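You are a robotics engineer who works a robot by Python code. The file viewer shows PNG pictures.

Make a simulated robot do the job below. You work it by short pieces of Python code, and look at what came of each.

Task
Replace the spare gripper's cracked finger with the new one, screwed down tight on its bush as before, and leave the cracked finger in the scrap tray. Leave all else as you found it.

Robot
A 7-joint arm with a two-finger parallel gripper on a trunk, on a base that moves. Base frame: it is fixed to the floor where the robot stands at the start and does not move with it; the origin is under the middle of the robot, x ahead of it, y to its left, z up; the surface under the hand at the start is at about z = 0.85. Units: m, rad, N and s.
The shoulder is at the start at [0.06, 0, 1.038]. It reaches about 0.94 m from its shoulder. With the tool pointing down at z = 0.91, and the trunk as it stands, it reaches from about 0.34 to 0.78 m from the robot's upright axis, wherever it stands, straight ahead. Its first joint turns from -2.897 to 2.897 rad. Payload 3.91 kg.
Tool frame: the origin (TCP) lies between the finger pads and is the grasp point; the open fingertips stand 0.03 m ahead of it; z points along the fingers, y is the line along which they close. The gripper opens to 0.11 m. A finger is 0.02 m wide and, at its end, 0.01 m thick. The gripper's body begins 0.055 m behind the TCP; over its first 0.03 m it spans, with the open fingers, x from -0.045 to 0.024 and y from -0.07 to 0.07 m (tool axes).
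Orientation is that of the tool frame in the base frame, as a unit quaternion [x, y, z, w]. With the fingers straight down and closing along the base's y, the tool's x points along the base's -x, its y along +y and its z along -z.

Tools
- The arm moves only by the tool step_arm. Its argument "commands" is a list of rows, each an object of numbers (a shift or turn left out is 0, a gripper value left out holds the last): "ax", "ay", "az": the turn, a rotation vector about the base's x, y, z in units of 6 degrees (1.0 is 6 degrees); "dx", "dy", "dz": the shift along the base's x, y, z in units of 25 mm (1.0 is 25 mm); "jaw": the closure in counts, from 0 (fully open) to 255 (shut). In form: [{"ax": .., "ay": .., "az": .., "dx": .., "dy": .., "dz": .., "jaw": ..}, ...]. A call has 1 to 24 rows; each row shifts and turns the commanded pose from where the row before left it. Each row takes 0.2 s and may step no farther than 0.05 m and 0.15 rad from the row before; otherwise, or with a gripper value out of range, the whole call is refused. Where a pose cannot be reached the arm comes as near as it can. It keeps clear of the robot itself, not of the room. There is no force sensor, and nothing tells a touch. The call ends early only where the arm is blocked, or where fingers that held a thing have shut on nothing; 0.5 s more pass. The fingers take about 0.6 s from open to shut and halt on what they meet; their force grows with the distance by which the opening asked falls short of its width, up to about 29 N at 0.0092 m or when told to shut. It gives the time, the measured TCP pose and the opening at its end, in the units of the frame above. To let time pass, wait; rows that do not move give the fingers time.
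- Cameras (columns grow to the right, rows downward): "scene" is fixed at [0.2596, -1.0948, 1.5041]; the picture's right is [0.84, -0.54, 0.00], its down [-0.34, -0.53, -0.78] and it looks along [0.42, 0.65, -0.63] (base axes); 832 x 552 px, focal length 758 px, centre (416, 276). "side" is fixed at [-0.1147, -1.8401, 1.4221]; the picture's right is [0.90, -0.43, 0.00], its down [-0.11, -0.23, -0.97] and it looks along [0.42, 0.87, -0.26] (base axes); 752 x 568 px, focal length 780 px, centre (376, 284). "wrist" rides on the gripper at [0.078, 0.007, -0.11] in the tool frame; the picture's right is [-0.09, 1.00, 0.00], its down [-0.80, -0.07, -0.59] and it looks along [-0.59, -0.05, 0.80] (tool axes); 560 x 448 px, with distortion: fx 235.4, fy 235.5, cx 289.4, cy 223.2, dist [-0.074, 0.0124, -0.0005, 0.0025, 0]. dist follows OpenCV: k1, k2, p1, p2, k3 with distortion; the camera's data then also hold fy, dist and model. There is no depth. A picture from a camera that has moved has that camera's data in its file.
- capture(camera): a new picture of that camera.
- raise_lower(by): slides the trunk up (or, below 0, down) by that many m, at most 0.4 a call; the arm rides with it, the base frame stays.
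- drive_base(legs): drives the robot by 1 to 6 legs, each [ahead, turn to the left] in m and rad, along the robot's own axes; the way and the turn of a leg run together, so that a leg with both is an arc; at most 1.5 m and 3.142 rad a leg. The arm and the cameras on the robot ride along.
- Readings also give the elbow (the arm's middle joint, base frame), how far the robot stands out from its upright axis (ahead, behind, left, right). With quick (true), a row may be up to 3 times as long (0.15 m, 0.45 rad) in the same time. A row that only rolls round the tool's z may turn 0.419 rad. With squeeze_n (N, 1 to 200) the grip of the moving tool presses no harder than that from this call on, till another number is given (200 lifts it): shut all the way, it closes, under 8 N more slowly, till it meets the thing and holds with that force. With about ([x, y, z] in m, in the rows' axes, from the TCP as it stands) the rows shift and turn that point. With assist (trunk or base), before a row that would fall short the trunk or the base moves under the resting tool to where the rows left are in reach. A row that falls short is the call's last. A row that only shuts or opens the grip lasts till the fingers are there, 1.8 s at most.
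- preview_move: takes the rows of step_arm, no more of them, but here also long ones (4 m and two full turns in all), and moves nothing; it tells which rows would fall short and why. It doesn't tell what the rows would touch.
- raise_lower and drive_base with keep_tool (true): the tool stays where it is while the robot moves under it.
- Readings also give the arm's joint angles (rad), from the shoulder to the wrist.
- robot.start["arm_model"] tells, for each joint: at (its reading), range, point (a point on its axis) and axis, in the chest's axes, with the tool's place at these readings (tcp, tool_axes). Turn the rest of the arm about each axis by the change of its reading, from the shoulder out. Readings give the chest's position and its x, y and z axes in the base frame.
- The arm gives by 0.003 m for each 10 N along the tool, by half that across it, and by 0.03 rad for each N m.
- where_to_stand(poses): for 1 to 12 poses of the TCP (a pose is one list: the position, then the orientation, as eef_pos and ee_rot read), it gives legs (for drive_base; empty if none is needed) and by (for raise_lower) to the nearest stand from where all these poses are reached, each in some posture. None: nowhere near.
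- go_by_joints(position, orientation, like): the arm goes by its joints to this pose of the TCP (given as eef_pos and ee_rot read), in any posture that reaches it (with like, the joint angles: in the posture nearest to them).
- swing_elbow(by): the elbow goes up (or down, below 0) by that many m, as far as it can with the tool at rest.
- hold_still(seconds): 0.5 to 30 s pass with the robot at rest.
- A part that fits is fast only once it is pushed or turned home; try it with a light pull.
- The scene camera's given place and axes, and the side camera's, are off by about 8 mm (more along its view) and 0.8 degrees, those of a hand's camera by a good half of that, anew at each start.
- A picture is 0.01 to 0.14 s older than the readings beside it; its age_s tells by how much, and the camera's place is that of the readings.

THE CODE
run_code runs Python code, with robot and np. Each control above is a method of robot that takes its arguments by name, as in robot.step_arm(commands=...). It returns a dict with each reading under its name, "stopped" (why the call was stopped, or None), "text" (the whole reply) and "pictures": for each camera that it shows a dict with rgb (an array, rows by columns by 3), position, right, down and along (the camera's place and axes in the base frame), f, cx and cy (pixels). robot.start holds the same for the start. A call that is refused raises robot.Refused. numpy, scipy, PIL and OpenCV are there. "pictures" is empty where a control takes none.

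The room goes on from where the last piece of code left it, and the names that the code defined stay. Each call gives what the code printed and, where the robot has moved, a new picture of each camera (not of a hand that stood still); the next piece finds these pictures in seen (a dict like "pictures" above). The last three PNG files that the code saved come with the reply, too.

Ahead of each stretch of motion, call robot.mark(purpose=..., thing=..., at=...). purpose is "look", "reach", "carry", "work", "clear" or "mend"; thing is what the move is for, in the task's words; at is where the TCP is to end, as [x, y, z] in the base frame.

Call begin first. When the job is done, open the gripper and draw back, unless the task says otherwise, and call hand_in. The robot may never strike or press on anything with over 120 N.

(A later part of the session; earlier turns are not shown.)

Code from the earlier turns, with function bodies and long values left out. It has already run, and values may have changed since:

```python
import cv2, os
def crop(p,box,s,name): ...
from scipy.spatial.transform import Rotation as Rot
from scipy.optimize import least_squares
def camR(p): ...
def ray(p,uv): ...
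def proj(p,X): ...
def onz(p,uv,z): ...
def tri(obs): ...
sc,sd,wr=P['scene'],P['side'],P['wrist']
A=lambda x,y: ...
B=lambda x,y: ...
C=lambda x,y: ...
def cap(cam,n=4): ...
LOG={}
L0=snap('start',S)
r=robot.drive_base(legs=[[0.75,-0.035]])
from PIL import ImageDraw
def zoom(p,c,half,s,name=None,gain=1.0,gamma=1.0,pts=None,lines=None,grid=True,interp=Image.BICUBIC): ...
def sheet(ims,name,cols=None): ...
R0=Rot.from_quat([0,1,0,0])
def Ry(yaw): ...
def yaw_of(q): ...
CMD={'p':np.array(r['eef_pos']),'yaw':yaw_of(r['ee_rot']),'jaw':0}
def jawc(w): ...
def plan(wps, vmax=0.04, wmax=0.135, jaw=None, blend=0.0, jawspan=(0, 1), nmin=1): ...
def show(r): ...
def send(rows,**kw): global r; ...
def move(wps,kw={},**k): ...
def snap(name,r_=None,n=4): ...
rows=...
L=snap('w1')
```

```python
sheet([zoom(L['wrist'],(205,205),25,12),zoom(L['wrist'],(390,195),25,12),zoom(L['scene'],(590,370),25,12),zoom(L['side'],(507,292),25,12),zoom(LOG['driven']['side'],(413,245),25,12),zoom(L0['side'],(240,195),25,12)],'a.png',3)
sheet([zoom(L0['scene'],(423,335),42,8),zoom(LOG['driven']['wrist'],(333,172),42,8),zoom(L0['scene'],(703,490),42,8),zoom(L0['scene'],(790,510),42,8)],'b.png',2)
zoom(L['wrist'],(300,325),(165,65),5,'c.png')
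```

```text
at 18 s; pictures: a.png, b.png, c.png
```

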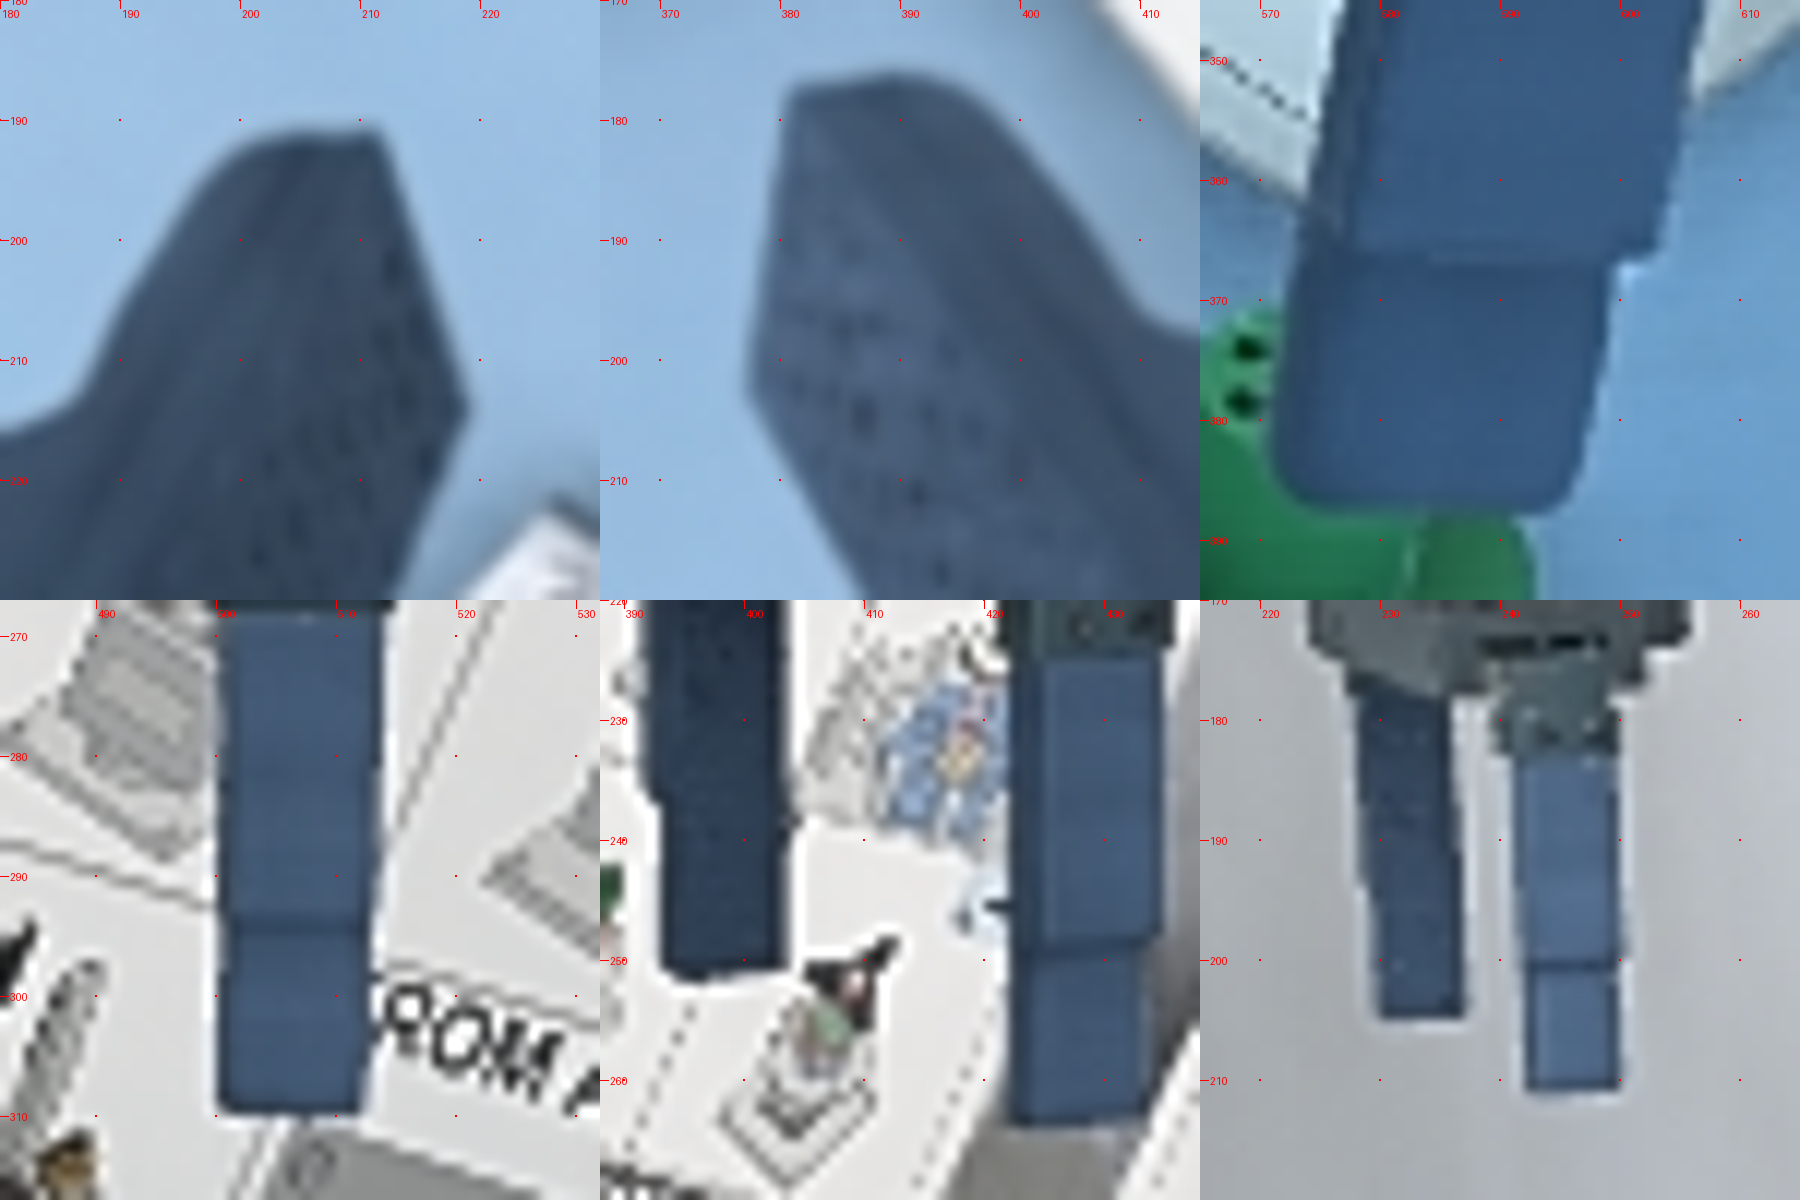

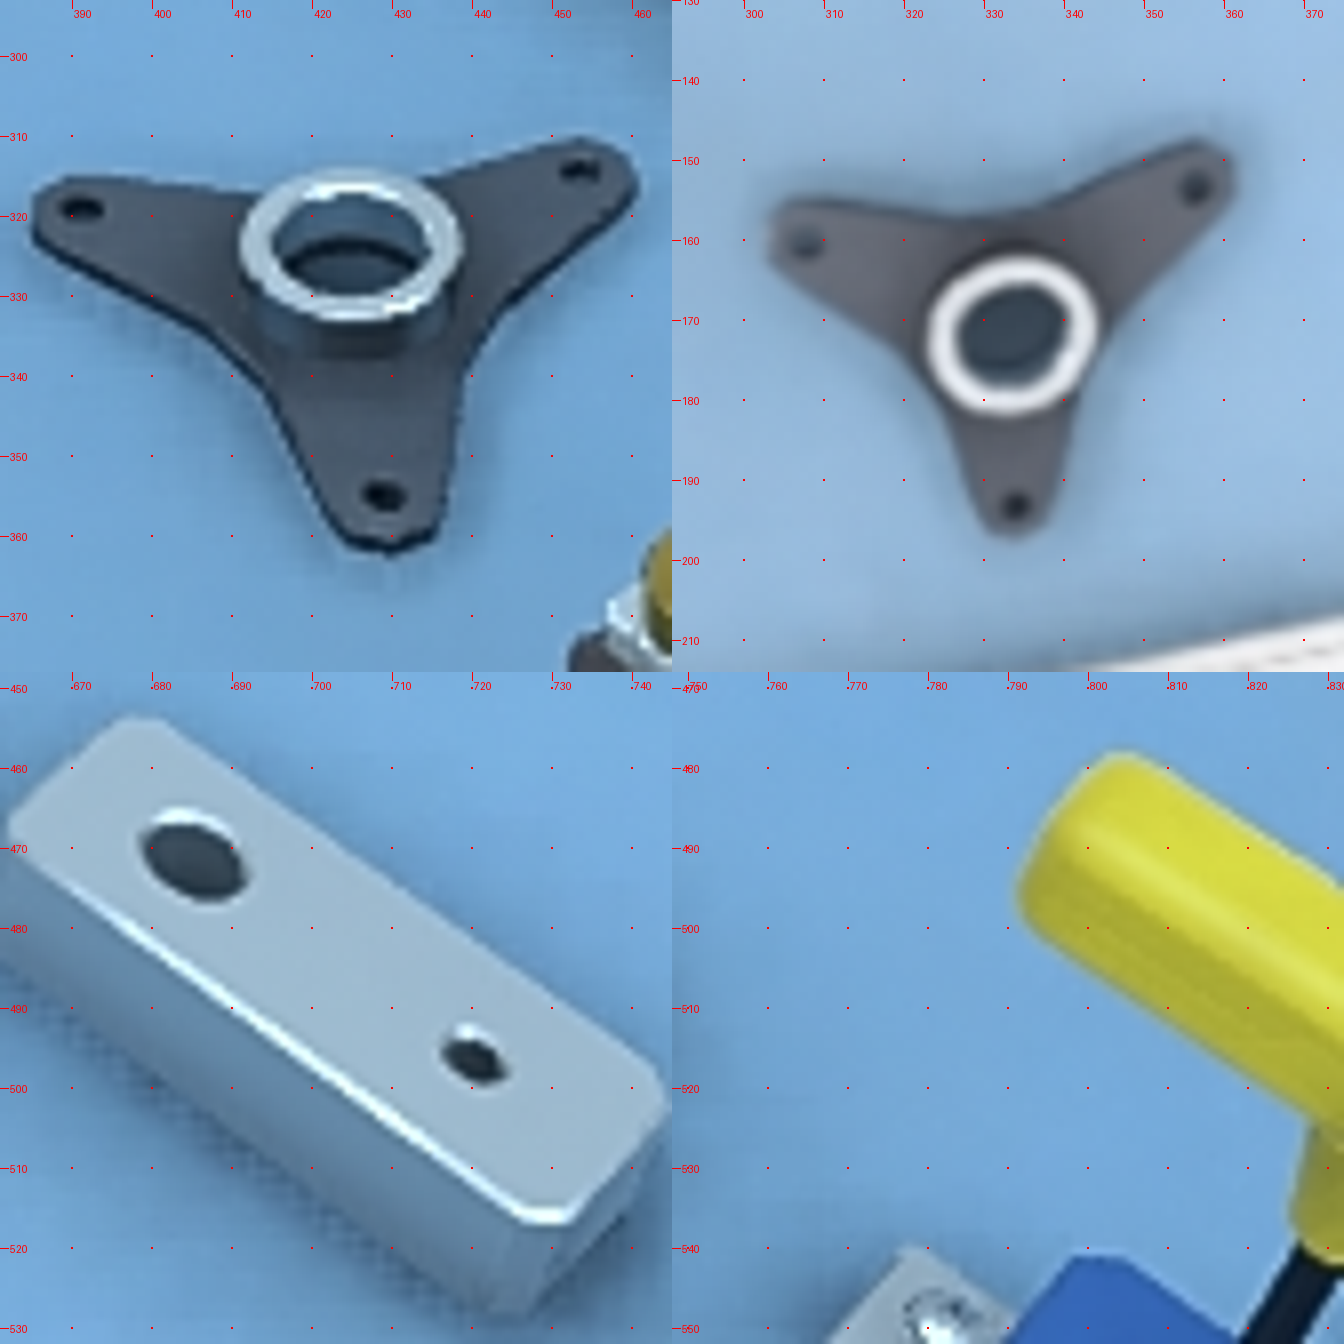

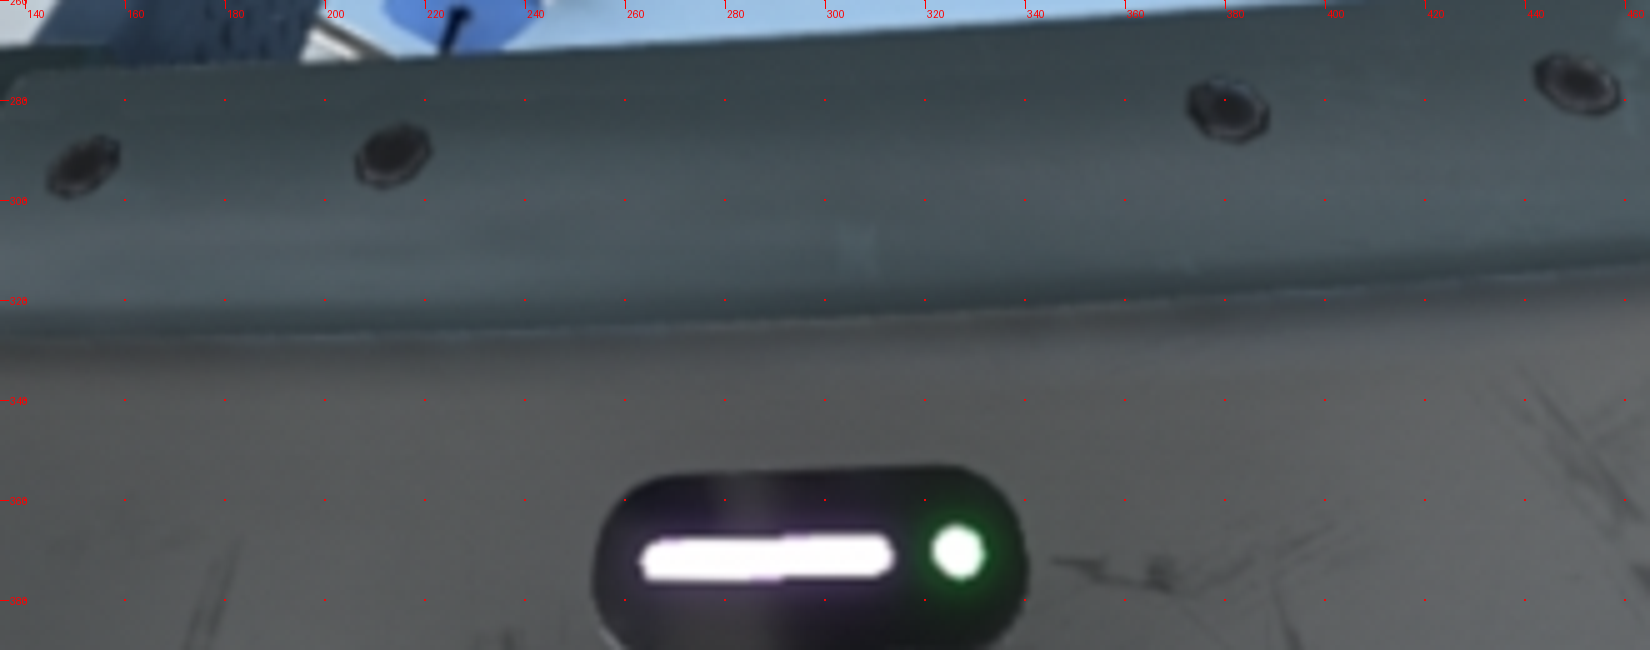

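```python
OBS=[] # (point, cam, shot, u, v, sigma)
def add(pt,sig=0.3,**k):
    for key,uv in k.items():
        if key in('scene','side'): OBS.append((pt,key,None,*uv,sig))
        else: OBS.append((pt,'wrist',key,*uv,sig))
add('c1',scene=(419.3,439.6),side=(428.3,392.6),driven=(236.6,116.1),sig=.5)
add('c2',scene=(513.5,523.8),side=(477.7,417.6),driven=(157.3,140.0),w1=(238.0,96.4),sig=.5)
add('c3',scene=(577.8,468.6),side=(520.0,405.3),w1=(295.0,146.9),sig=.5)
add('c4',driven=(257.0,174.0),w1=(374.0,63.9),sig=.5)
add('b1',scene=(430.6,439.5),side=(434.3,391.6),driven=(232.2,123.3),w1=(316.0,5.6))
add('b2',scene=(512.7,512.3),side=(478,413.9),driven=(164.4,144.0),w1=(247.5,95.8))
add('b3',scene=(566.2,467.7),side=(512.9,402.9),w1=(294.4,138.5))
add('b4',driven=(249.7,171.2),w1=(363.6,64.2))
add('green',scene=(574.3,377.07),w1=(367.65,154.43),driven=(227.0,225.5),side=(521.2,364.4),sig=.2)
add('ring',scene=(424.9,323.6),driven=(333.5,171.9),side=(437.6,355.9))
add('s1',scene=(391.4,319.2),driven=(356.4,153.5)); add('s2',scene=(429,355),driven=(307.7,160.6),side=(439.1,368.4)); add('s3',scene=(453.5,314.4),driven=(334.0,193.3))
add('holeB',scene=(685.1,470.9),w1=(293.0,214.6),side=(581.7,402.3))
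add('holeS',scene=(720.2,495.8),w1=(277.1,228.8),side=(600,409.9),driven=(149.5,236.6))
add('k1',scene=(777.9,539.2),side=(599,441.5),w1=(225.3,222.2),driven=(109.2,211.5),sig=.5)
add('kb1',scene=(781.5,549.2),side=(607,441),w1=(227.0,228.8),driven=(107.8,216.8))
add('k4',w1=(261.2,246.2),driven=(132.3,240.7),sig=.5); add('k2',side=(640.2,460.5),driven=(80.8,219.6),sig=.5)
add('kb2',side=(638.9,455.6),driven=(85.8,222.3),w1=(209.4,247.6))
add('khole',side=(637.7,419.4),w1=(226.9,262.8),driven=(93.8,243.6),sig=.4)
add('scr',scene=(539.4,414.3),w1=(275.4,129.5),side=(491.5,351.4),sig=.25)
add('sok',scene=(471.2,362.2),w1=(350.6,43.3),driven=(217.5,177.7),side=(457.5,337.8),sig=.25)
add('nfh',scene=(40+835/5,60+301/5),start=(220+516/6,130+535/6),sig=.5)
add('nft',scene=(40+882/5,60+133/5),start=(220+520/6,130+722/6),sig=.8)
add('red',scene=(40+452/5,60+222/5),start=(220+980/6,130+213/6),sig=.6)
add('nut1',scene=(40+1025/5,60+388/5),start=(220+191/6,130+635/6),sig=.6)
add('nut2',scene=(40+673/5,60+823/5),start=(119,153.5),sig=.6)
# tool-fixed points
def addT(pt,cam,shot,uv,sig=0.3): OBS.append((pt,cam,shot,*uv,sig))
for n,uv in {'T+-':(211.6,190.5),'T--':(219.2,214.0),'T++':(380.6,177.4),'T-+':(376.9,202.6),'Ts0':(151.7,293.3),'Ts1':(213.6,291.2),'Ts2':(380.6,282.1),'Ts3':(450.4,276.9),'TL':(326.7,370.3)}.items(): addT(n,'wrist','w1',uv)
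for n,uv in {'T++':(345.7,193.0),'T-+':(362.0,187.4),'Ts3':(331.6,115.7),'Ts2':(341.5,124.4),'Ts1':(369.7,148.1),'Ts0':(381.7,158.2),'TL':(348.5,108)}.items(): addT(n,'scene','driven',uv)
addT('T-+','side','driven',(403.6,250.9),.4); addT('T-+','side','start',(237.2,204.8),.5)
def mount_given():
    ts=[];rs=[]
    for k,l in LOG.items():
        R=Rot.from_quat(l['r']['ee_rot']); w=l['wrist']; ts.append(R.inv().apply(w['position']-l['r']['eef_pos'])); rs.append((R.inv()*Rot.from_matrix(camR(w))).as_quat())
    return np.mean(ts,0),Rot.from_quat(rs).mean()
def mkcam(p,pos,Rm):
    q=dict(p); q['position']=pos; q['right'],q['down'],q['along']=Rm.T; return q
SAMEZ=[['c1','c2','c3','c4'],['b1','b2','b3','b4'],['s1','s2','s3'],['holeB','holeS'],['k1','k2','k4'],['kb1','kb2']]
def bundle(verbose=True):
    global CAL
    t0,Rm0=mount_given()
    shots=sorted({o[2] for o in OBS if o[2]}); names=sorted({o[0] for o in OBS if o[0][0]!='T'})
    X0=[]
    for n in names:
        ob=[(LOG[o[2] or 'start'][o[1]],o[3:5]) for o in OBS if o[0]==n]; X0.append(tri(ob)[0])
    tp0=np.array([0.01,0.0,0.03,0.021,0.03,0.05,-0.065,0.02,0.01,-0.085]); tps=np.array([.0005,.0003,.001,.01,.02,.02,.02,.02,.02,.02])
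    x0=np.r_[np.zeros(18),tp0,np.zeros(6*len(shots)),np.ravel(X0)]
    base={}
    for s in shots:
        l=LOG[s]; Ra=Rot.from_quat(l['r']['ee_rot']); pa=np.array(l['r']['eef_pos']); Rb=Rot.from_matrix(camR(l['wrist']))*Rm0.inv(); pb=l['wrist']['position']-Rb.apply(t0)
        base[s]=(WA*pa+(1-WA)*pb,Rot.from_quat([Ra.as_quat(),Rb.as_quat()]).mean(weights=[WA,1-WA]).as_matrix())
    groups={}
    for i,o in enumerate(OBS): groups.setdefault((o[1],o[2]),[]).append(i)
    rv=lambda v:cv2.Rodrigues(np.array(v))[0]
    def unpack(x):
        c={}
        for i,k in enumerate(('scene','side')):
            p=L0[k]; c[k]=mkcam(p,p['position']+camR(p)@x[6*i:6*i+3],Rot.from_matrix(camR(p)).as_matrix()@rv(x[6*i+3:6*i+6]))
        c['mt']=t0+x[12:15]; c['mR']=Rm0.as_matrix()@rv(x[15:18]); c['tp']=x[18:28]
        c['tool']={s:(base[s][0]+x[28+6*i:31+6*i],rv(x[31+6*i:34+6*i])@base[s][1]) for i,s in enumerate(shots)}
        c['X']=dict(zip(names,x[28+6*len(shots):].reshape(-1,3))); return c
    def tpt(c,n,s):
        t=c['tp']
        if n=='TL': return t[7:10]
        if n[1]=='s': return np.array([t[3],[-t[5],-t[4],t[4],t[5]][int(n[2])],t[6]])
        return np.array([t[0]*(1 if n[1]=='+' else -1),(LOG[s]['r']['width']/2+t[1])*(1 if n[2]=='+' else -1),t[2]])
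    sg=np.array([o[5] for o in OBS])[:,None]; UV=np.array([o[3:5] for o in OBS])
    def res(x,raw=False):
        c=unpack(x); E=np.zeros((len(OBS),2))
        for (cam,s),idx in groups.items():
            if s: p,R=c['tool'][s]
            cm=c[cam] if cam!='wrist' else mkcam(wr,p+R@c['mt'],R@c['mR'])
            X=np.array([p+R@tpt(c,OBS[i][0],s) if OBS[i][0][0]=='T' else c['X'][OBS[i][0]] for i in idx])
            E[idx]=proj(cm,X)-UV[idx]
        if raw: return E
        pr=[x[:18]/np.array([.008,.008,.015,.014,.014,.014]*2+[.005]*3+[.009]*3),(x[18:28]-tp0)/tps,x[28:28+6*len(shots)]/np.tile([SP]*3+[SR]*3,len(shots))]
        for g in SAMEZ:
            z=np.array([c['X'][n][2] for n in g]); pr.append((z-z.mean())/0.0001)
        return np.r_[(E/sg).ravel(),np.concatenate(pr)]
    so=least_squares(res,x0,x_scale=0.001,loss='soft_l1',f_scale=2.0); CAL=unpack(so.x); CAL['t0']=t0; CAL['Rm0']=Rm0; E=res(so.x,True)
    if verbose:
        cov=np.linalg.inv(so.jac.T@so.jac); sd_=np.sqrt(np.diag(cov))
        print('cost',so.cost,'rms',E.std(),'cams',so.x[:18].reshape(3,6),'\nmount',CAL['mt'],sd_[12:18],'tp',CAL['tp'])
        for i,s in enumerate(shots): print(s,np.round(so.x[28+6*i:34+6*i]*1000,1))
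        for o,e in zip(OBS,E):
            if np.abs(e).max()>2*o[5]: print('  big',o,e)
        for i,n in enumerate(names): print(n,CAL['X'][n],np.round(1000*sd_[28+6*len(shots)+3*i:][:3],1))
WA=0.5;SP=0.0005;SR=0.001
bundle()
```

```text
cost 872.9408412503792 rms 5.867721241351986 cams [[ 0.0021 -0.0017 -0.0085  0.0094  0.0124  0.0092]
 [ 0.0018  0.0001  0.0026  0.0068 -0.002   0.0089]
 [ 0.0043 -0.0042  0.0021 -0.0026 -0.0018 -0.0021]] 
mount [ 0.0804  0.0033 -0.1082] [0.0005 0.0001 0.0011 0.0028 0.0012 0.001 ] tp [ 0.0096  0.0007  0.03    0.0235  0.0252  0.0459 -0.0637  0.0256  0.0064
 -0.0878]
driven [ 0.1 -0.2  0.1 -0.4 -0.1 -0.1]
start [ 0.1  0.  -0.1  0.  -0.3 -0.2]
w1 [-0.2  0.2 -0.   0.2  0.2  0.7]
  big ('k1', 'scene', None, 777.9, 539.2, 0.5) [-42.2018  49.6894]
  big ('k1', 'wrist', 'w1', 225.3, 222.2, 0.5) [0.9827 1.0831]
  big ('kb1', 'scene', None, 781.5, 549.2, 0.3) [-31.3627  39.6483]
  big ('kb1', 'side', None, 607, 441, 0.3) [ 0.9555 -0.3927]
  big ('kb1', 'wrist', 'w1', 227.0, 228.8, 0.3) [0.3047 0.6616]
b1 [ 0.5635 -0.6653  0.8594] [0.7 0.5 1.4]
b2 [ 0.581  -0.785   0.8594] [0.8 0.6 1.4]
b3 [ 0.6615 -0.7736  0.8594] [0.9 0.7 1.4]
b4 [ 0.6443 -0.6537  0.8594] [0.8 0.6 1.4]
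c1 [ 0.5542 -0.6572  0.8573] [0.8 0.7 1.5]
c2 [ 0.5739 -0.795   0.8573] [0.8 0.7 1.5]
c3 [ 0.6719 -0.7805  0.8573] [1.  0.8 1.5]
c4 [ 0.6522 -0.643   0.8573] [1.  0.7 1.5]
green [ 0.7266 -0.7069  0.8995] [0.9 0.6 1.5]
holeB [ 0.7523 -0.8498  0.8724] [1.  0.9 1.5]
holeS [ 0.7581 -0.8892  0.8724] [1.  1.  1.5]
k1 [ 0.7    -0.9583  0.8581] [1.3 1.4 1.6]
k2 [ 0.7105 -1.036   0.858 ] [1.2 1.5 1.6]
k4 [ 0.7777 -0.9478  0.858 ] [1.5 1.6 1.6]
kb1 [ 0.7096 -0.9659  0.86  ] [1.1 1.3 1.6]
kb2 [ 0.717  -1.0261  0.86  ] [1.  1.4 1.6]
khole [ 0.743  -0.9923  0.9008] [1.1 1.3 1.6]
nfh [0.6368 0.1836 0.8571] [1.8 1.2 2.2]
nft [0.6641 0.1803 0.9177] [2.  1.6 2.4]
nut1 [0.6649 0.0708 0.8634] [1.7 1.4 2. ]
nut2 [ 0.4691 -0.1225  0.863 ] [1.1 1.3 1.6]
red [0.5351 0.3198 0.8598] [1.9 1.8 3. ]
ring [ 0.6584 -0.5116  0.8646] [1.  0.9 1.6]
s1 [ 0.633  -0.4722  0.8552] [0.9 0.9 1.6]
s2 [ 0.6373 -0.5534  0.8552] [0.9 0.7 1.6]
s3 [ 0.7055 -0.5088  0.8552] [1.2 0.8 1.6]
scr [ 0.6189 -0.7646  0.961 ] [0.6 0.6 1.3]
sok [ 0.6058 -0.6738  0.9612] [0.6 0.5 1.3]
at 18 s; pictures: none, as the robot has not moved
```

```python
OBS=[o for o in OBS if not(o[0] in('k1','kb1') and o[1]=='scene')]
add('k4',scene=(777.9,539.2),sig=.5); add('kb4',scene=(781.5,549.2),w1=(254.7,246.1),driven=(126.5,239.3)); SAMEZ[-1].append('kb4')
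bundle()
def toolpose(s):
    if s in CAL['tool']: return CAL['tool'][s]
    l=LOG[s]; Ra=Rot.from_quat(l['r']['ee_rot']); pa=np.array(l['r']['eef_pos']); Rb=Rot.from_matrix(camR(l['wrist']))*CAL['Rm0'].inv(); pb=l['wrist']['position']-Rb.apply(CAL['t0'])
    return WA*pa+(1-WA)*pb,Rot.from_quat([Ra.as_quat(),Rb.as_quat()]).mean(weights=[WA,1-WA]).as_matrix()
def cam(s,c):
    p=LOG[s][c]
    if c=='wrist':
        t,R=toolpose(s); return mkcam(p,t+R@CAL['mt'],R@CAL['mR'])
    return mkcam(p,CAL[c]['position'],camR(CAL[c]))
from scipy.spatial import ConvexHull
from scipy.ndimage import map_coordinates, gaussian_filter
def hull(p,X):
    u=proj(p,X); h=ConvexHull(u); return u[np.r_[h.vertices,h.vertices[0]]]
def sphere(n=120):
    i=np.arange(n)+.5; ph=np.arccos(1-2*i/n); th=np.pi*(1+5**.5)*i
    return np.r_[np.stack([np.cos(th)*np.sin(ph),np.sin(th)*np.sin(ph),np.cos(ph)],1),np.eye(3),-np.eye(3)]
SPH=sphere(); SG=np.array([[a,b,c] for a in(-1,1) for b in(-1,1) for c in(-1,1)])
def rbox(h,rr): return ((SG*(np.array(h)-rr))[:,None]+rr*SPH[None]).reshape(-1,3)
TH=np.linspace(0,2*np.pi,48,endpoint=False)
def cyl(rad,z0,z1,ch=0.0):
    o=[]
    for rr,z in ((rad,z0),(rad,z1-ch),(rad-ch,z1)): o.append(np.stack([rr*np.cos(TH),rr*np.sin(TH),0*TH+z],1))
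    return np.concatenate(o)
def edges(p,X,feat,rng=3.0,step=1.5,minc=8,keep=None):
    # subpixel silhouette points: feat falls from inside to outside
    H=hull(p,X); F=feat(p['rgbf']); d=np.diff(H,axis=0); l=np.linalg.norm(d,axis=1); s=np.r_[0,np.cumsum(l)]; out=[]; ctr=H.mean(0)
    t=np.arange(-rng,rng+.01,0.1)
    for si in np.arange(0.3,s[-1],step):
        k=np.searchsorted(s,si)-1; q=H[k]+d[k]*(si-s[k])/l[k]; n=np.array([d[k][1],-d[k][0]])/l[k]
        if n@(q-ctr)<0: n=-n
        if not(rng+1<q[0]<F.shape[1]-rng-1 and rng+1<q[1]<F.shape[0]-rng-1): continue
        if keep is not None and not keep(q,n): continue
        x0,y0=max(int(q[0])-12,0),max(int(q[1])-12,0)
        v=map_coordinates(F[y0:y0+25,x0:x0+25],[q[1]+t*n[1]-.5-y0,q[0]+t*n[0]-.5-x0],order=3,mode='nearest'); g=-np.gradient(gaussian_filter(v,3,mode='nearest'),0.1); j=np.argmax(g)
        if g[j]<minc or j<3 or j>len(t)-4: continue
        a=j;b=j
        while a>0 and g[a-1]>0.5*g[j]: a-=1
        while b<len(t)-1 and g[b+1]>0.5*g[j]: b+=1
        w=g[a:b+1]-0.5*g[j]; out.append((*(q+n*(w@t[a:b+1])/w.sum()),*n))
    return np.array(out).reshape(-1,4)
def fit(views,x0,sig,it=4,rng=(4,3,2,2),name=None,zs=8,verbose=True):
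    # views: (picture, model(x)->points, feature, keep)
    x0=np.array(x0,float); x=x0.copy(); sig=np.array(sig,float)
    for k in range(it):
        Es=[edges(p,m(x),f,rng=rng[min(k,len(rng)-1)],keep=kp) for p,m,f,kp in views]
        def res(x,raw=False):
            o=[((e[:,:2]*e[:,2:]).sum(1)-(proj(v[0],v[1](x))@e[:,2:].T).max(0)) for v,e in zip(views,Es)]
            return o if raw else np.r_[np.concatenate(o)/0.3,(x-x0)/sig]
        so=least_squares(res,x,x_scale=sig,loss='cauchy',f_scale=1.5); x=so.x
    sd_=np.sqrt(np.diag(np.linalg.pinv(so.jac.T@so.jac)))
    if verbose: print('fit',np.round(x,5).tolist(),'sd mm',np.round(sd_*1000,2),[(len(o),round(float(np.median(o)),2),round(float(np.median(np.abs(o))),2)) if len(o) else 0 for o in res(x,True)])
    if name:
        ims=[]
        for v,e in zip(views,Es):
            H=hull(v[0],v[1](x)); c=(H.min(0)+H.max(0))/2; h=int((H.max(0)-H.min(0)).max()/2+6); s=max(2,250//h)
            im=zoom(v[0],c,h,s,lines=[H],grid=False); d=ImageDraw.Draw(im); o=np.round(c-h)
            for q in e: X,Y=(q[:2]-o)*s; d.ellipse([X-1,Y-1,X+1,Y+1],fill=(0,255,0))
            ims.append(im)
        sheet(ims,name,min(3,len(ims)))
    return x
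yel=lambda a:a[...,0]-a[...,2]
lum=lambda a:a@np.array([.299,.587,.114],np.float32)
dark=lambda a:-lum(a)
def handle(x): return x[:3]+Rot.from_euler('ZYX',x[3:6]).apply(rbox(x[6:9],x[9]))
xh=fit([(cam('start','scene'),handle,yel,None),(cam('start','side'),handle,yel,None),(cam('driven','wrist'),handle,yel,None)],[0.744,-0.992,0.975,-1.42,0,0,0.043,0.009,0.009,0.004],[.01,.01,.01,.2,.02,.02,.01,.003,.003,.002],it=6,rng=(8,6,4,3,2),name='a.png')
```

```text
cost 24.491749441184787 rms 0.15982930695005937 cams [[ 0.0036 -0.0034 -0.0084  0.0072  0.0105  0.0092]
 [ 0.0014  0.0011  0.0035  0.0075 -0.0017  0.0107]
 [ 0.0038 -0.0041  0.0021  0.0004 -0.0025 -0.0014]] 
mount [ 0.0799  0.0034 -0.1083] [0.0005 0.0001 0.0011 0.0027 0.0011 0.0009] tp [ 0.0096  0.0006  0.03    0.0234  0.0251  0.0457 -0.0637  0.0254  0.0064
 -0.0878]
driven [ 0.2 -0.1  0.2 -0.1 -0.4 -0.1]
start [-0.  -0.  -0.1  0.   0.1 -0.1]
w1 [-0.2  0.2 -0.1  0.1  0.3  0.3]
b1 [ 0.5632 -0.665   0.8593] [0.7 0.5 1.4]
b2 [ 0.5807 -0.7848  0.8593] [0.7 0.6 1.4]
b3 [ 0.6612 -0.7735  0.8593] [0.9 0.7 1.4]
b4 [ 0.644  -0.6535  0.8593] [0.8 0.6 1.4]
c1 [ 0.5539 -0.657   0.8572] [0.8 0.7 1.5]
c2 [ 0.5736 -0.7948  0.8572] [0.8 0.7 1.5]
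c3 [ 0.6716 -0.7804  0.8572] [1.  0.8 1.5]
c4 [ 0.6518 -0.6428  0.8572] [0.9 0.7 1.5]
green [ 0.7263 -0.7068  0.8993] [0.9 0.5 1.4]
holeB [ 0.752  -0.8496  0.8722] [1.  0.9 1.5]
holeS [ 0.7578 -0.889   0.8722] [1.  1.  1.5]
k1 [ 0.6971 -0.9582  0.8571] [1.  1.3 1.6]
k2 [ 0.7097 -1.0358  0.8571] [1.2 1.5 1.6]
k4 [ 0.7765 -0.9472  0.8571] [1.2 1.2 1.6]
kb1 [ 0.7075 -0.9655  0.8592] [1.  1.2 1.5]
kb2 [ 0.7162 -1.026   0.8592] [1.  1.4 1.5]
kb4 [ 0.7686 -0.9561  0.8592] [1.1 1.2 1.5]
khole [ 0.7423 -0.9921  0.9001] [1.  1.3 1.5]
nfh [0.6355 0.1834 0.8563] [1.7 1.2 2.2]
nft [0.6628 0.1801 0.917 ] [2.  1.6 2.3]
nut1 [0.6636 0.0706 0.8627] [1.6 1.4 2. ]
nut2 [ 0.4681 -0.1226  0.8626] [1.1 1.3 1.6]
red [0.534  0.3196 0.8591] [1.8 1.8 2.9]
ring [ 0.658  -0.5116  0.8645] [1.  0.9 1.6]
s1 [ 0.6326 -0.4722  0.855 ] [0.9 0.9 1.6]
s2 [ 0.6369 -0.5533  0.855 ] [0.9 0.7 1.5]
s3 [ 0.7049 -0.5087  0.855 ] [1.1 0.8 1.6]
scr [ 0.6188 -0.7645  0.961 ] [0.6 0.5 1.3]
sok [ 0.6057 -0.6737  0.961 ] [0.5 0.4 1.2]
fit [0.73956, -0.992, 0.9799, -1.42432, 0.00184, -0.00527, 0.03919, 0.00834, 0.00965, 0.00491] sd mm [ 0.08  0.1   0.08  3.25  2.96 16.87  0.13  0.19  0.15  0.33] [(67, -0.0, 0.03), (78, 0.02, 0.09), (64, 0.04, 0.2)]
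at 18 s; pictures: a.png
```

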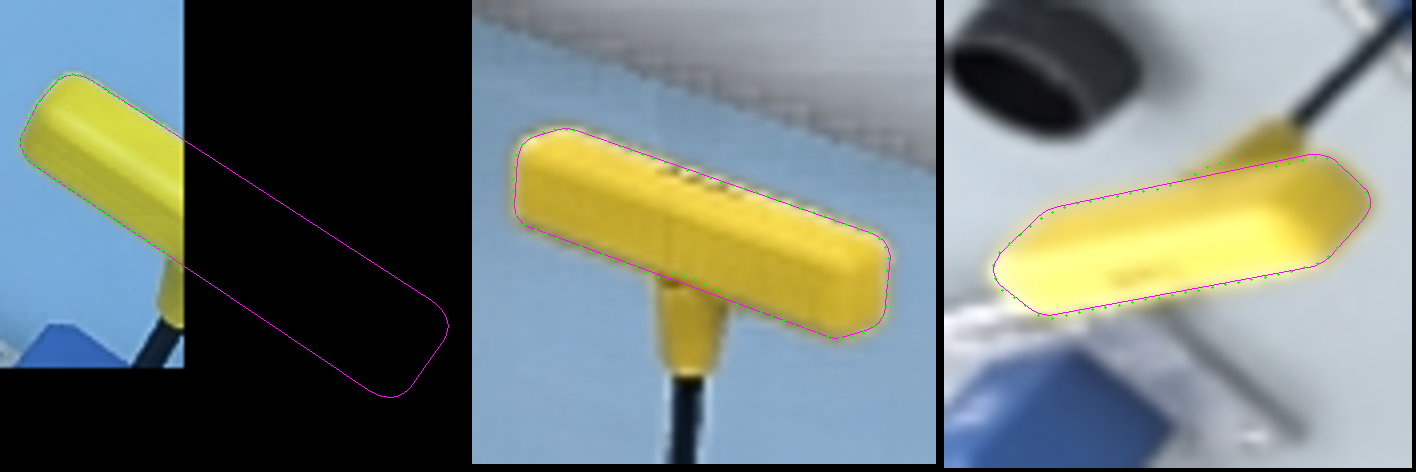

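```python
robot.mark(purpose='reach',thing='T-handle key',at=[0.742,-0.992,0.965])
move([(0.742,-0.992,1.06,-1.424),(0.742,-0.992,1.035,-1.424)],jaw=jawc(0.045),blend=0.03); L=snap('k1')
ims=[zoom(cam('k1','wrist'),(290,135),135,5,pts=proj(cam('k1','wrist'),np.array(list(CAL['X'].values()))),lines=[hull(cam('k1','wrist'),handle(xh))],name='a.png')]
```

```text
t 20.0 stop None pos [0.7445, -0.9915, 1.0368] err mm [2.5 0.5 1.8] yaw -1.424 (cmd -1.424) z-axis [-0.0015  0.0013] w 0.0448 q [-1.047, 0.798, 0.175, 0.988, -0.127, 1.368, 1.183] chest [0.1196, -0.7382, 1.0372]
at 20 s; pictures: scene, wrist, side, a.png
```

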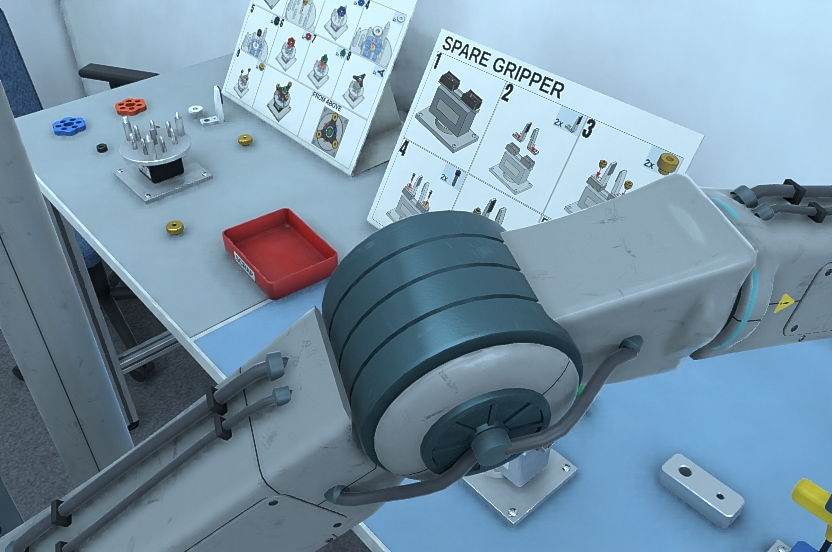

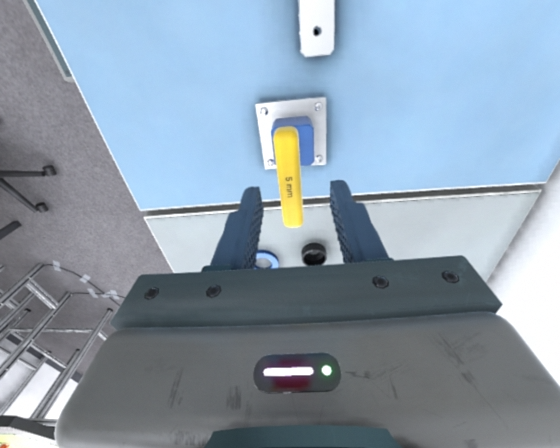

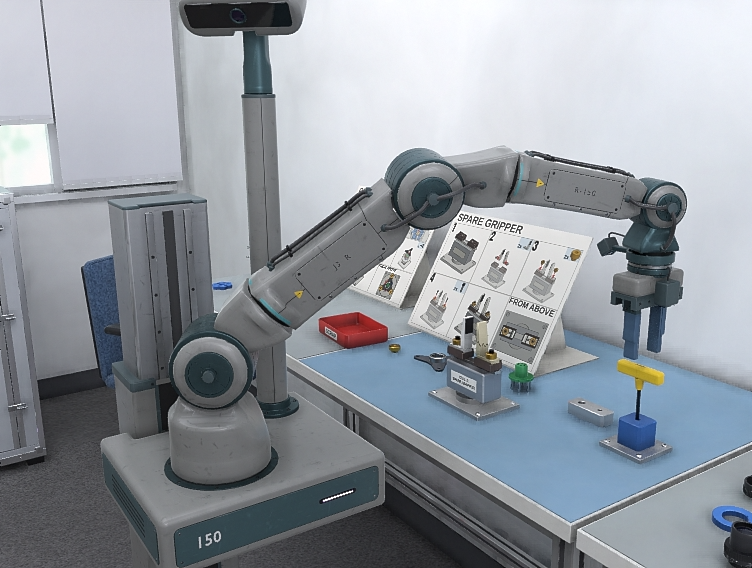

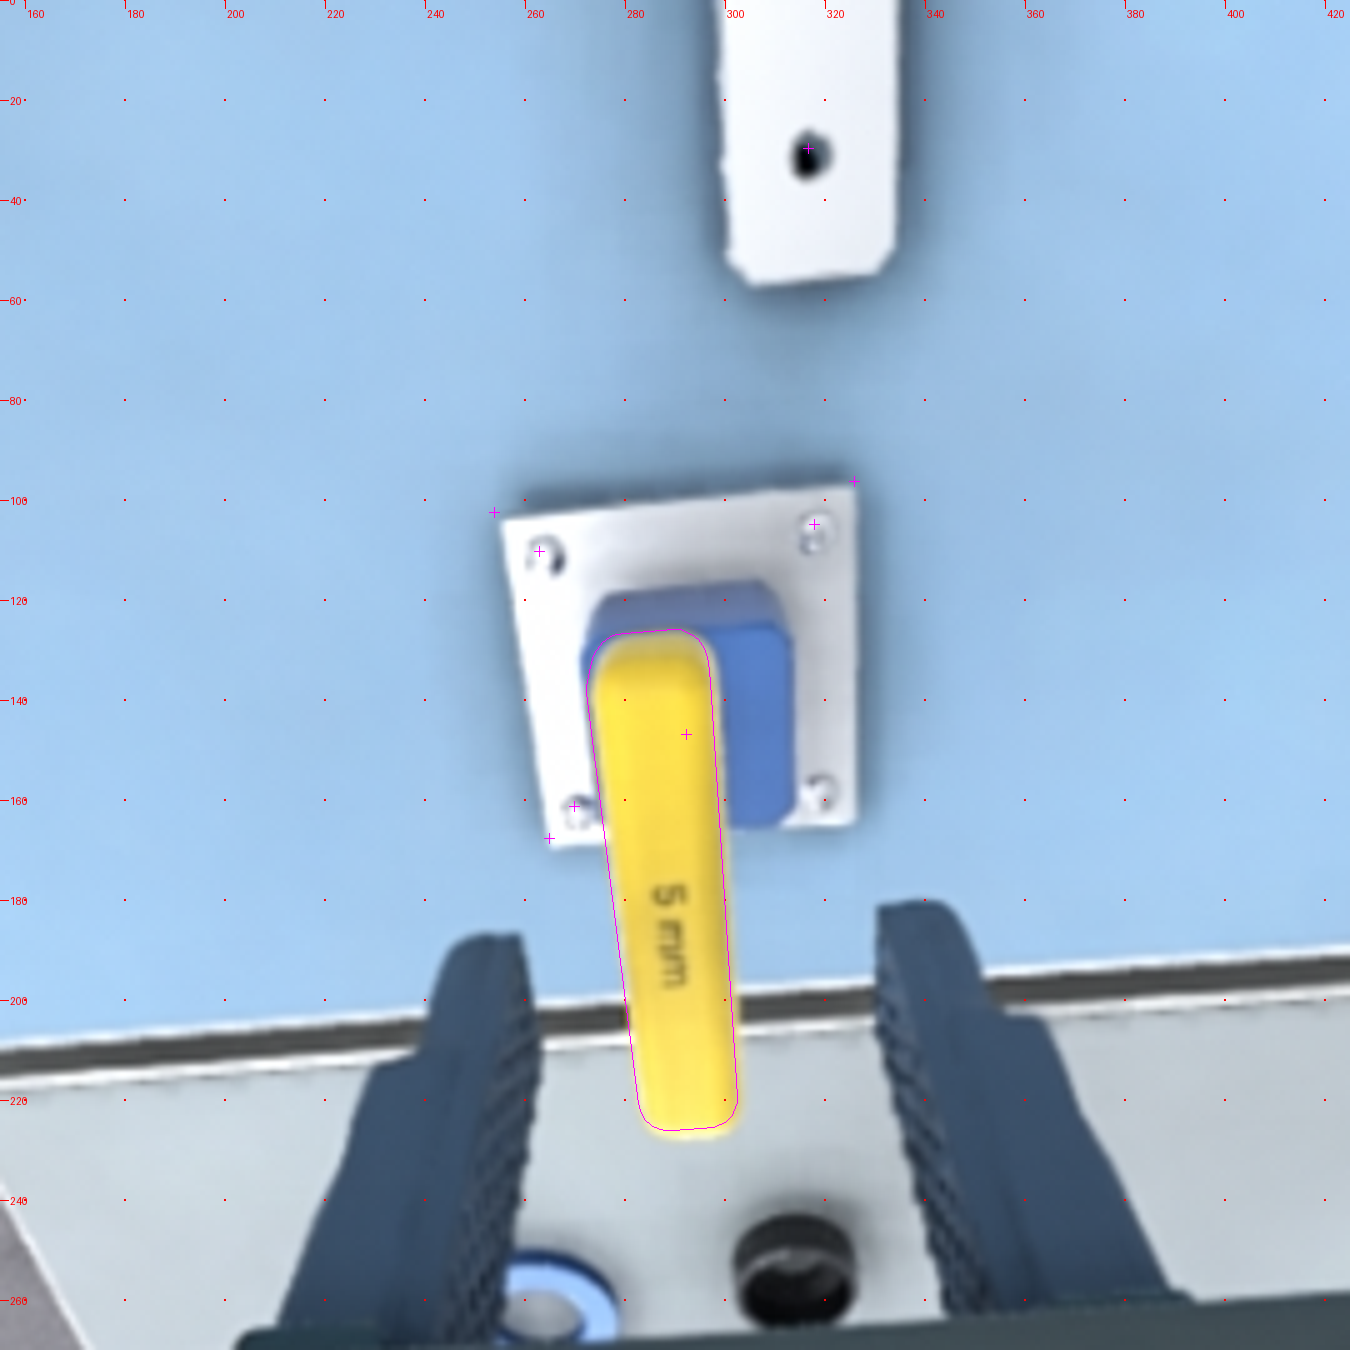

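```python
add('k1',k1=(255.0,104.0),sig=.5); add('k4',k1=(326.0,97.0),sig=.5); add('k2',k1=(265.2,169.8),sig=.5)
add('kb1',k1=(264.0,111.0)); add('kb4',k1=(318.2,106.6)); add('kb2',k1=(270.7,162.0)); add('holeS',k1=(317.0,31.0))
add('kb3',k1=(318.9,158.2),side=(664.1,445.3)); add('k3',k1=(326.3,164.6),side=(672.8,447.3),sig=.5); SAMEZ[-1].append('kb3'); SAMEZ[-2].append('k3')
addT('T+-','wrist','k1',(259.2,186.6)); addT('T++','wrist','k1',(330.3,181.2))
bundle()
xh=fit([(cam('start','scene'),handle,yel,None),(cam('start','side'),handle,yel,None),(cam('driven','wrist'),handle,yel,None),(cam('k1','wrist'),handle,yel,None)],xh,[.01,.01,.01,.2,.02,.02,.01,.003,.003,.002],name='a.png')
X=CAL['X']; kc=np.mean([X[n] for n in('k1','k2','k3','k4','kb1','kb2','kb3','kb4')],0); print('stand centre',kc,'tool',toolpose('k1'),CMD)
for s in LOG:
    l=LOG[s]; Rb=Rot.from_matrix(camR(l['wrist']))*CAL['Rm0'].inv(); print(s,l['r']['eef_pos'],l['wrist']['position']-Rb.apply(CAL['t0']),toolpose(s)[0],Rb.apply([0,0,1]))
```

```text
cost 31.3028285341803 rms 0.17738120916059083 cams [[ 0.0028 -0.0035 -0.0105  0.0072  0.0116  0.009 ]
 [-0.0004  0.0007 -0.0011  0.0072 -0.0006  0.0098]
 [ 0.0038 -0.004   0.0016 -0.0004 -0.0025 -0.0008]] 
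mount [ 0.0803  0.0034 -0.1087] [0.0004 0.0001 0.001  0.0022 0.001  0.0009] tp [ 0.0096  0.0009  0.03    0.0236  0.0251  0.0458 -0.0641  0.0257  0.0064
 -0.0883]
driven [ 0.2 -0.   0.3 -0.2 -0.4 -0.1]
k1 [-0.1  0.2 -0.   0.2  0.1 -0.2]
start [-0.1 -0.  -0.1  0.   0.1 -0.1]
w1 [-0.  -0.1 -0.1  0.   0.2  0.4]
b1 [ 0.5635 -0.6652  0.8587] [0.5 0.5 1.2]
b2 [ 0.581  -0.7853  0.8587] [0.5 0.4 1.2]
b3 [ 0.6618 -0.774   0.8587] [0.6 0.5 1.2]
b4 [ 0.6445 -0.6536  0.8587] [0.6 0.5 1.2]
c1 [ 0.5542 -0.6572  0.8566] [0.6 0.7 1.3]
c2 [ 0.5739 -0.7953  0.8566] [0.6 0.5 1.3]
c3 [ 0.6722 -0.7809  0.8566] [0.7 0.6 1.3]
c4 [ 0.6524 -0.6429  0.8566] [0.7 0.7 1.3]
green [ 0.727  -0.7071  0.8989] [0.5 0.4 1.3]
holeB [ 0.7528 -0.8504  0.8719] [0.6 0.5 1.3]
holeS [ 0.7585 -0.8899  0.8719] [0.6 0.5 1.3]
k1 [ 0.6979 -0.9594  0.8567] [0.6 0.7 1.4]
k2 [ 0.7101 -1.038   0.8568] [0.7 0.9 1.4]
k3 [ 0.7886 -1.0267  0.8567] [0.8 0.9 1.4]
k4 [ 0.7771 -0.9481  0.8568] [0.7 0.7 1.4]
kb1 [ 0.7083 -0.9663  0.8587] [0.6 0.6 1.3]
kb2 [ 0.717  -1.0271  0.8587] [0.6 0.7 1.3]
kb3 [ 0.7779 -1.0182  0.8587] [0.7 0.8 1.4]
kb4 [ 0.7694 -0.9575  0.8587] [0.6 0.6 1.4]
khole [ 0.743  -0.9933  0.8999] [0.7 0.8 1.4]
nfh [0.6358 0.1834 0.8566] [1.6 1.2 2.2]
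nft [0.6632 0.1801 0.9174] [2.  1.6 2.3]
nut1 [0.6639 0.0706 0.863 ] [1.5 1.3 2. ]
nut2 [ 0.4681 -0.1227  0.8629] [1.  1.2 1.6]
red [0.5343 0.3199 0.8592] [1.8 1.8 2.9]
ring [ 0.6587 -0.5112  0.8639] [0.7 0.8 1.4]
s1 [ 0.6332 -0.4717  0.8543] [0.7 0.8 1.4]
s2 [ 0.6375 -0.5531  0.8543] [0.7 0.7 1.3]
s3 [ 0.7058 -0.5084  0.8543] [0.8 0.8 1.4]
scr [ 0.6192 -0.7649  0.9608] [0.4 0.4 1.2]
sok [ 0.606  -0.6738  0.9608] [0.4 0.4 1.2]
fit [0.74025, -0.99299, 0.97977, -1.42802, -0.00391, 0.00142, 0.0394, 0.0083, 0.00965, 0.00484] sd mm [0.04 0.06 0.05 1.51 2.39 9.18 0.1  0.06 0.13 0.2 ] [(67, -0.11, 0.12), (78, 0.0, 0.11), (65, 0.0, 0.22), (155, 0.02, 0.06)]
stand centre [ 0.7433 -0.9927  0.8577] tool (array([ 0.7441, -0.9905,  1.0367]), array([[-0.1473,  0.9891, -0.0026],
       [ 0.9891,  0.1473,  0.0012],
       [ 0.0016, -0.0024, -1.    ]])) {'p': array([ 0.742, -0.992,  1.035]), 'yaw': np.float64(-1.424), 'jaw': 150.6818181818182}
start [0.4442, 0.1724, 1.1265] [0.4447 0.1717 1.1262] [0.4444 0.1721 1.1262] [ 0.0003  0.0018 -1.    ]
turned [0.4381, 0.1879, 1.1261] [0.4373 0.1871 1.1267] [0.4377 0.1875 1.1264] [-0.0012  0.0006 -1.    ]
driven [0.565, -0.5728, 1.1267] [ 0.5654 -0.5714  1.1277] [ 0.5654 -0.5721  1.1275] [-0.0027  0.0007 -1.    ]
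w1 [0.6455, -0.7645, 1.082] [ 0.6471 -0.7651  1.0808] [ 0.6463 -0.7649  1.0813] [ 0.0004  0.0072 -1.    ]
k1 [0.7445, -0.9915, 1.0368] [ 0.7439 -0.9899  1.0367] [ 0.7441 -0.9905  1.0367] [-0.0035  0.0007 -1.    ]
at 20 s; pictures: a.png
```

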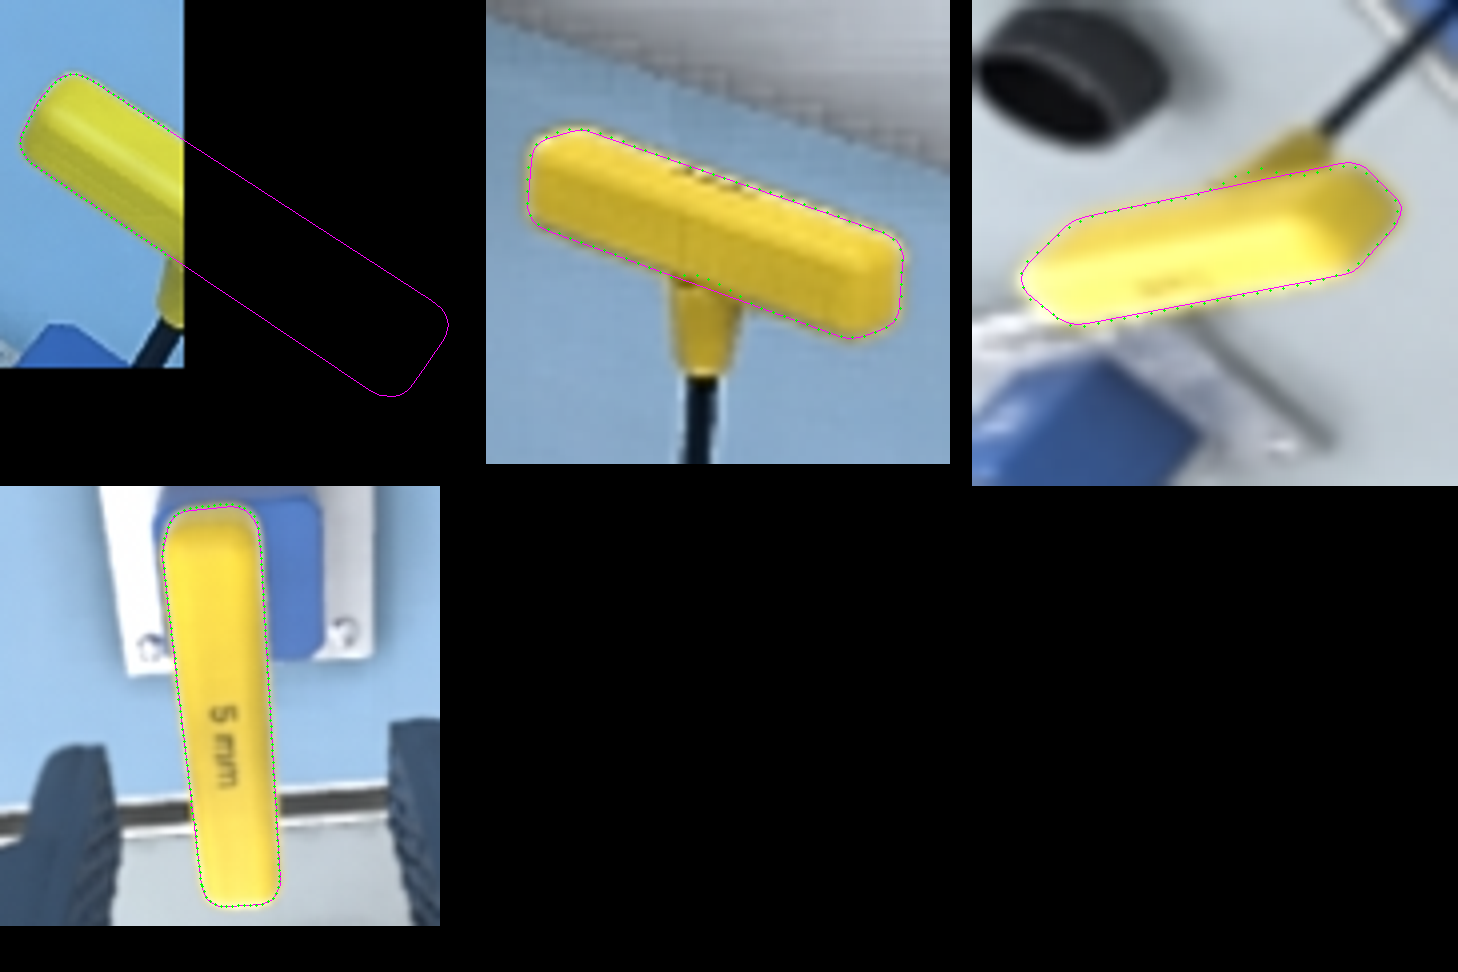

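```python
def rel(d,dyaw=0,**k): return move([(*(CMD['p']+np.array(d)),CMD['yaw']+dyaw)],**k)
rel([-0.0009,-0.0021,-0.0717],vmax=0.025); L=snap('k2')
def intool(s,X):
    t,R=toolpose(s); return (np.array(X)-t)@R
print(toolpose('k2'),intool('k2',xh[:3]))
xx=fit([(cam('k2','wrist'),lambda x:handle(np.r_[x,xh[6:]]),yel,lambda q,n:q[1]<255)],xh[:6],[.002,.002,.0005,.02,.003,.003],name='a.png'); print(intool('k2',xx[:3]))
zoom(cam('k2','wrist'),(290,135),135,5,pts=proj(cam('k2','wrist'),np.array(list(CAL['X'].values()))),lines=[hull(cam('k2','wrist'),handle(xh))],name='a.png')
```

```text
t 21.4 stop None pos [0.7419, -0.9944, 0.965] err mm [ 0.8 -0.3  1.7] yaw -1.424 (cmd -1.424) z-axis [-0.0015  0.0013] w 0.0448 q [-1.038, 0.84, 0.166, 1.121, -0.131, 1.196, 1.185] chest [0.1198, -0.7382, 1.0372]
(array([ 0.7424, -0.9942,  0.9642]), array([[-0.1467,  0.9892, -0.001 ],
       [ 0.9892,  0.1467,  0.0017],
       [ 0.0019, -0.0008, -1.    ]])) [ 0.0015 -0.002  -0.0156]
fit [0.74111, -0.99295, 0.97799, -1.43815, -0.00438, 0.01917] sd mm [0.03 0.19 0.52 1.4  3.04 7.26] [(145, 0.01, 0.1)]
[ 0.0014 -0.0011 -0.0138]
at 21 s; pictures: scene, wrist, side, a.png
```

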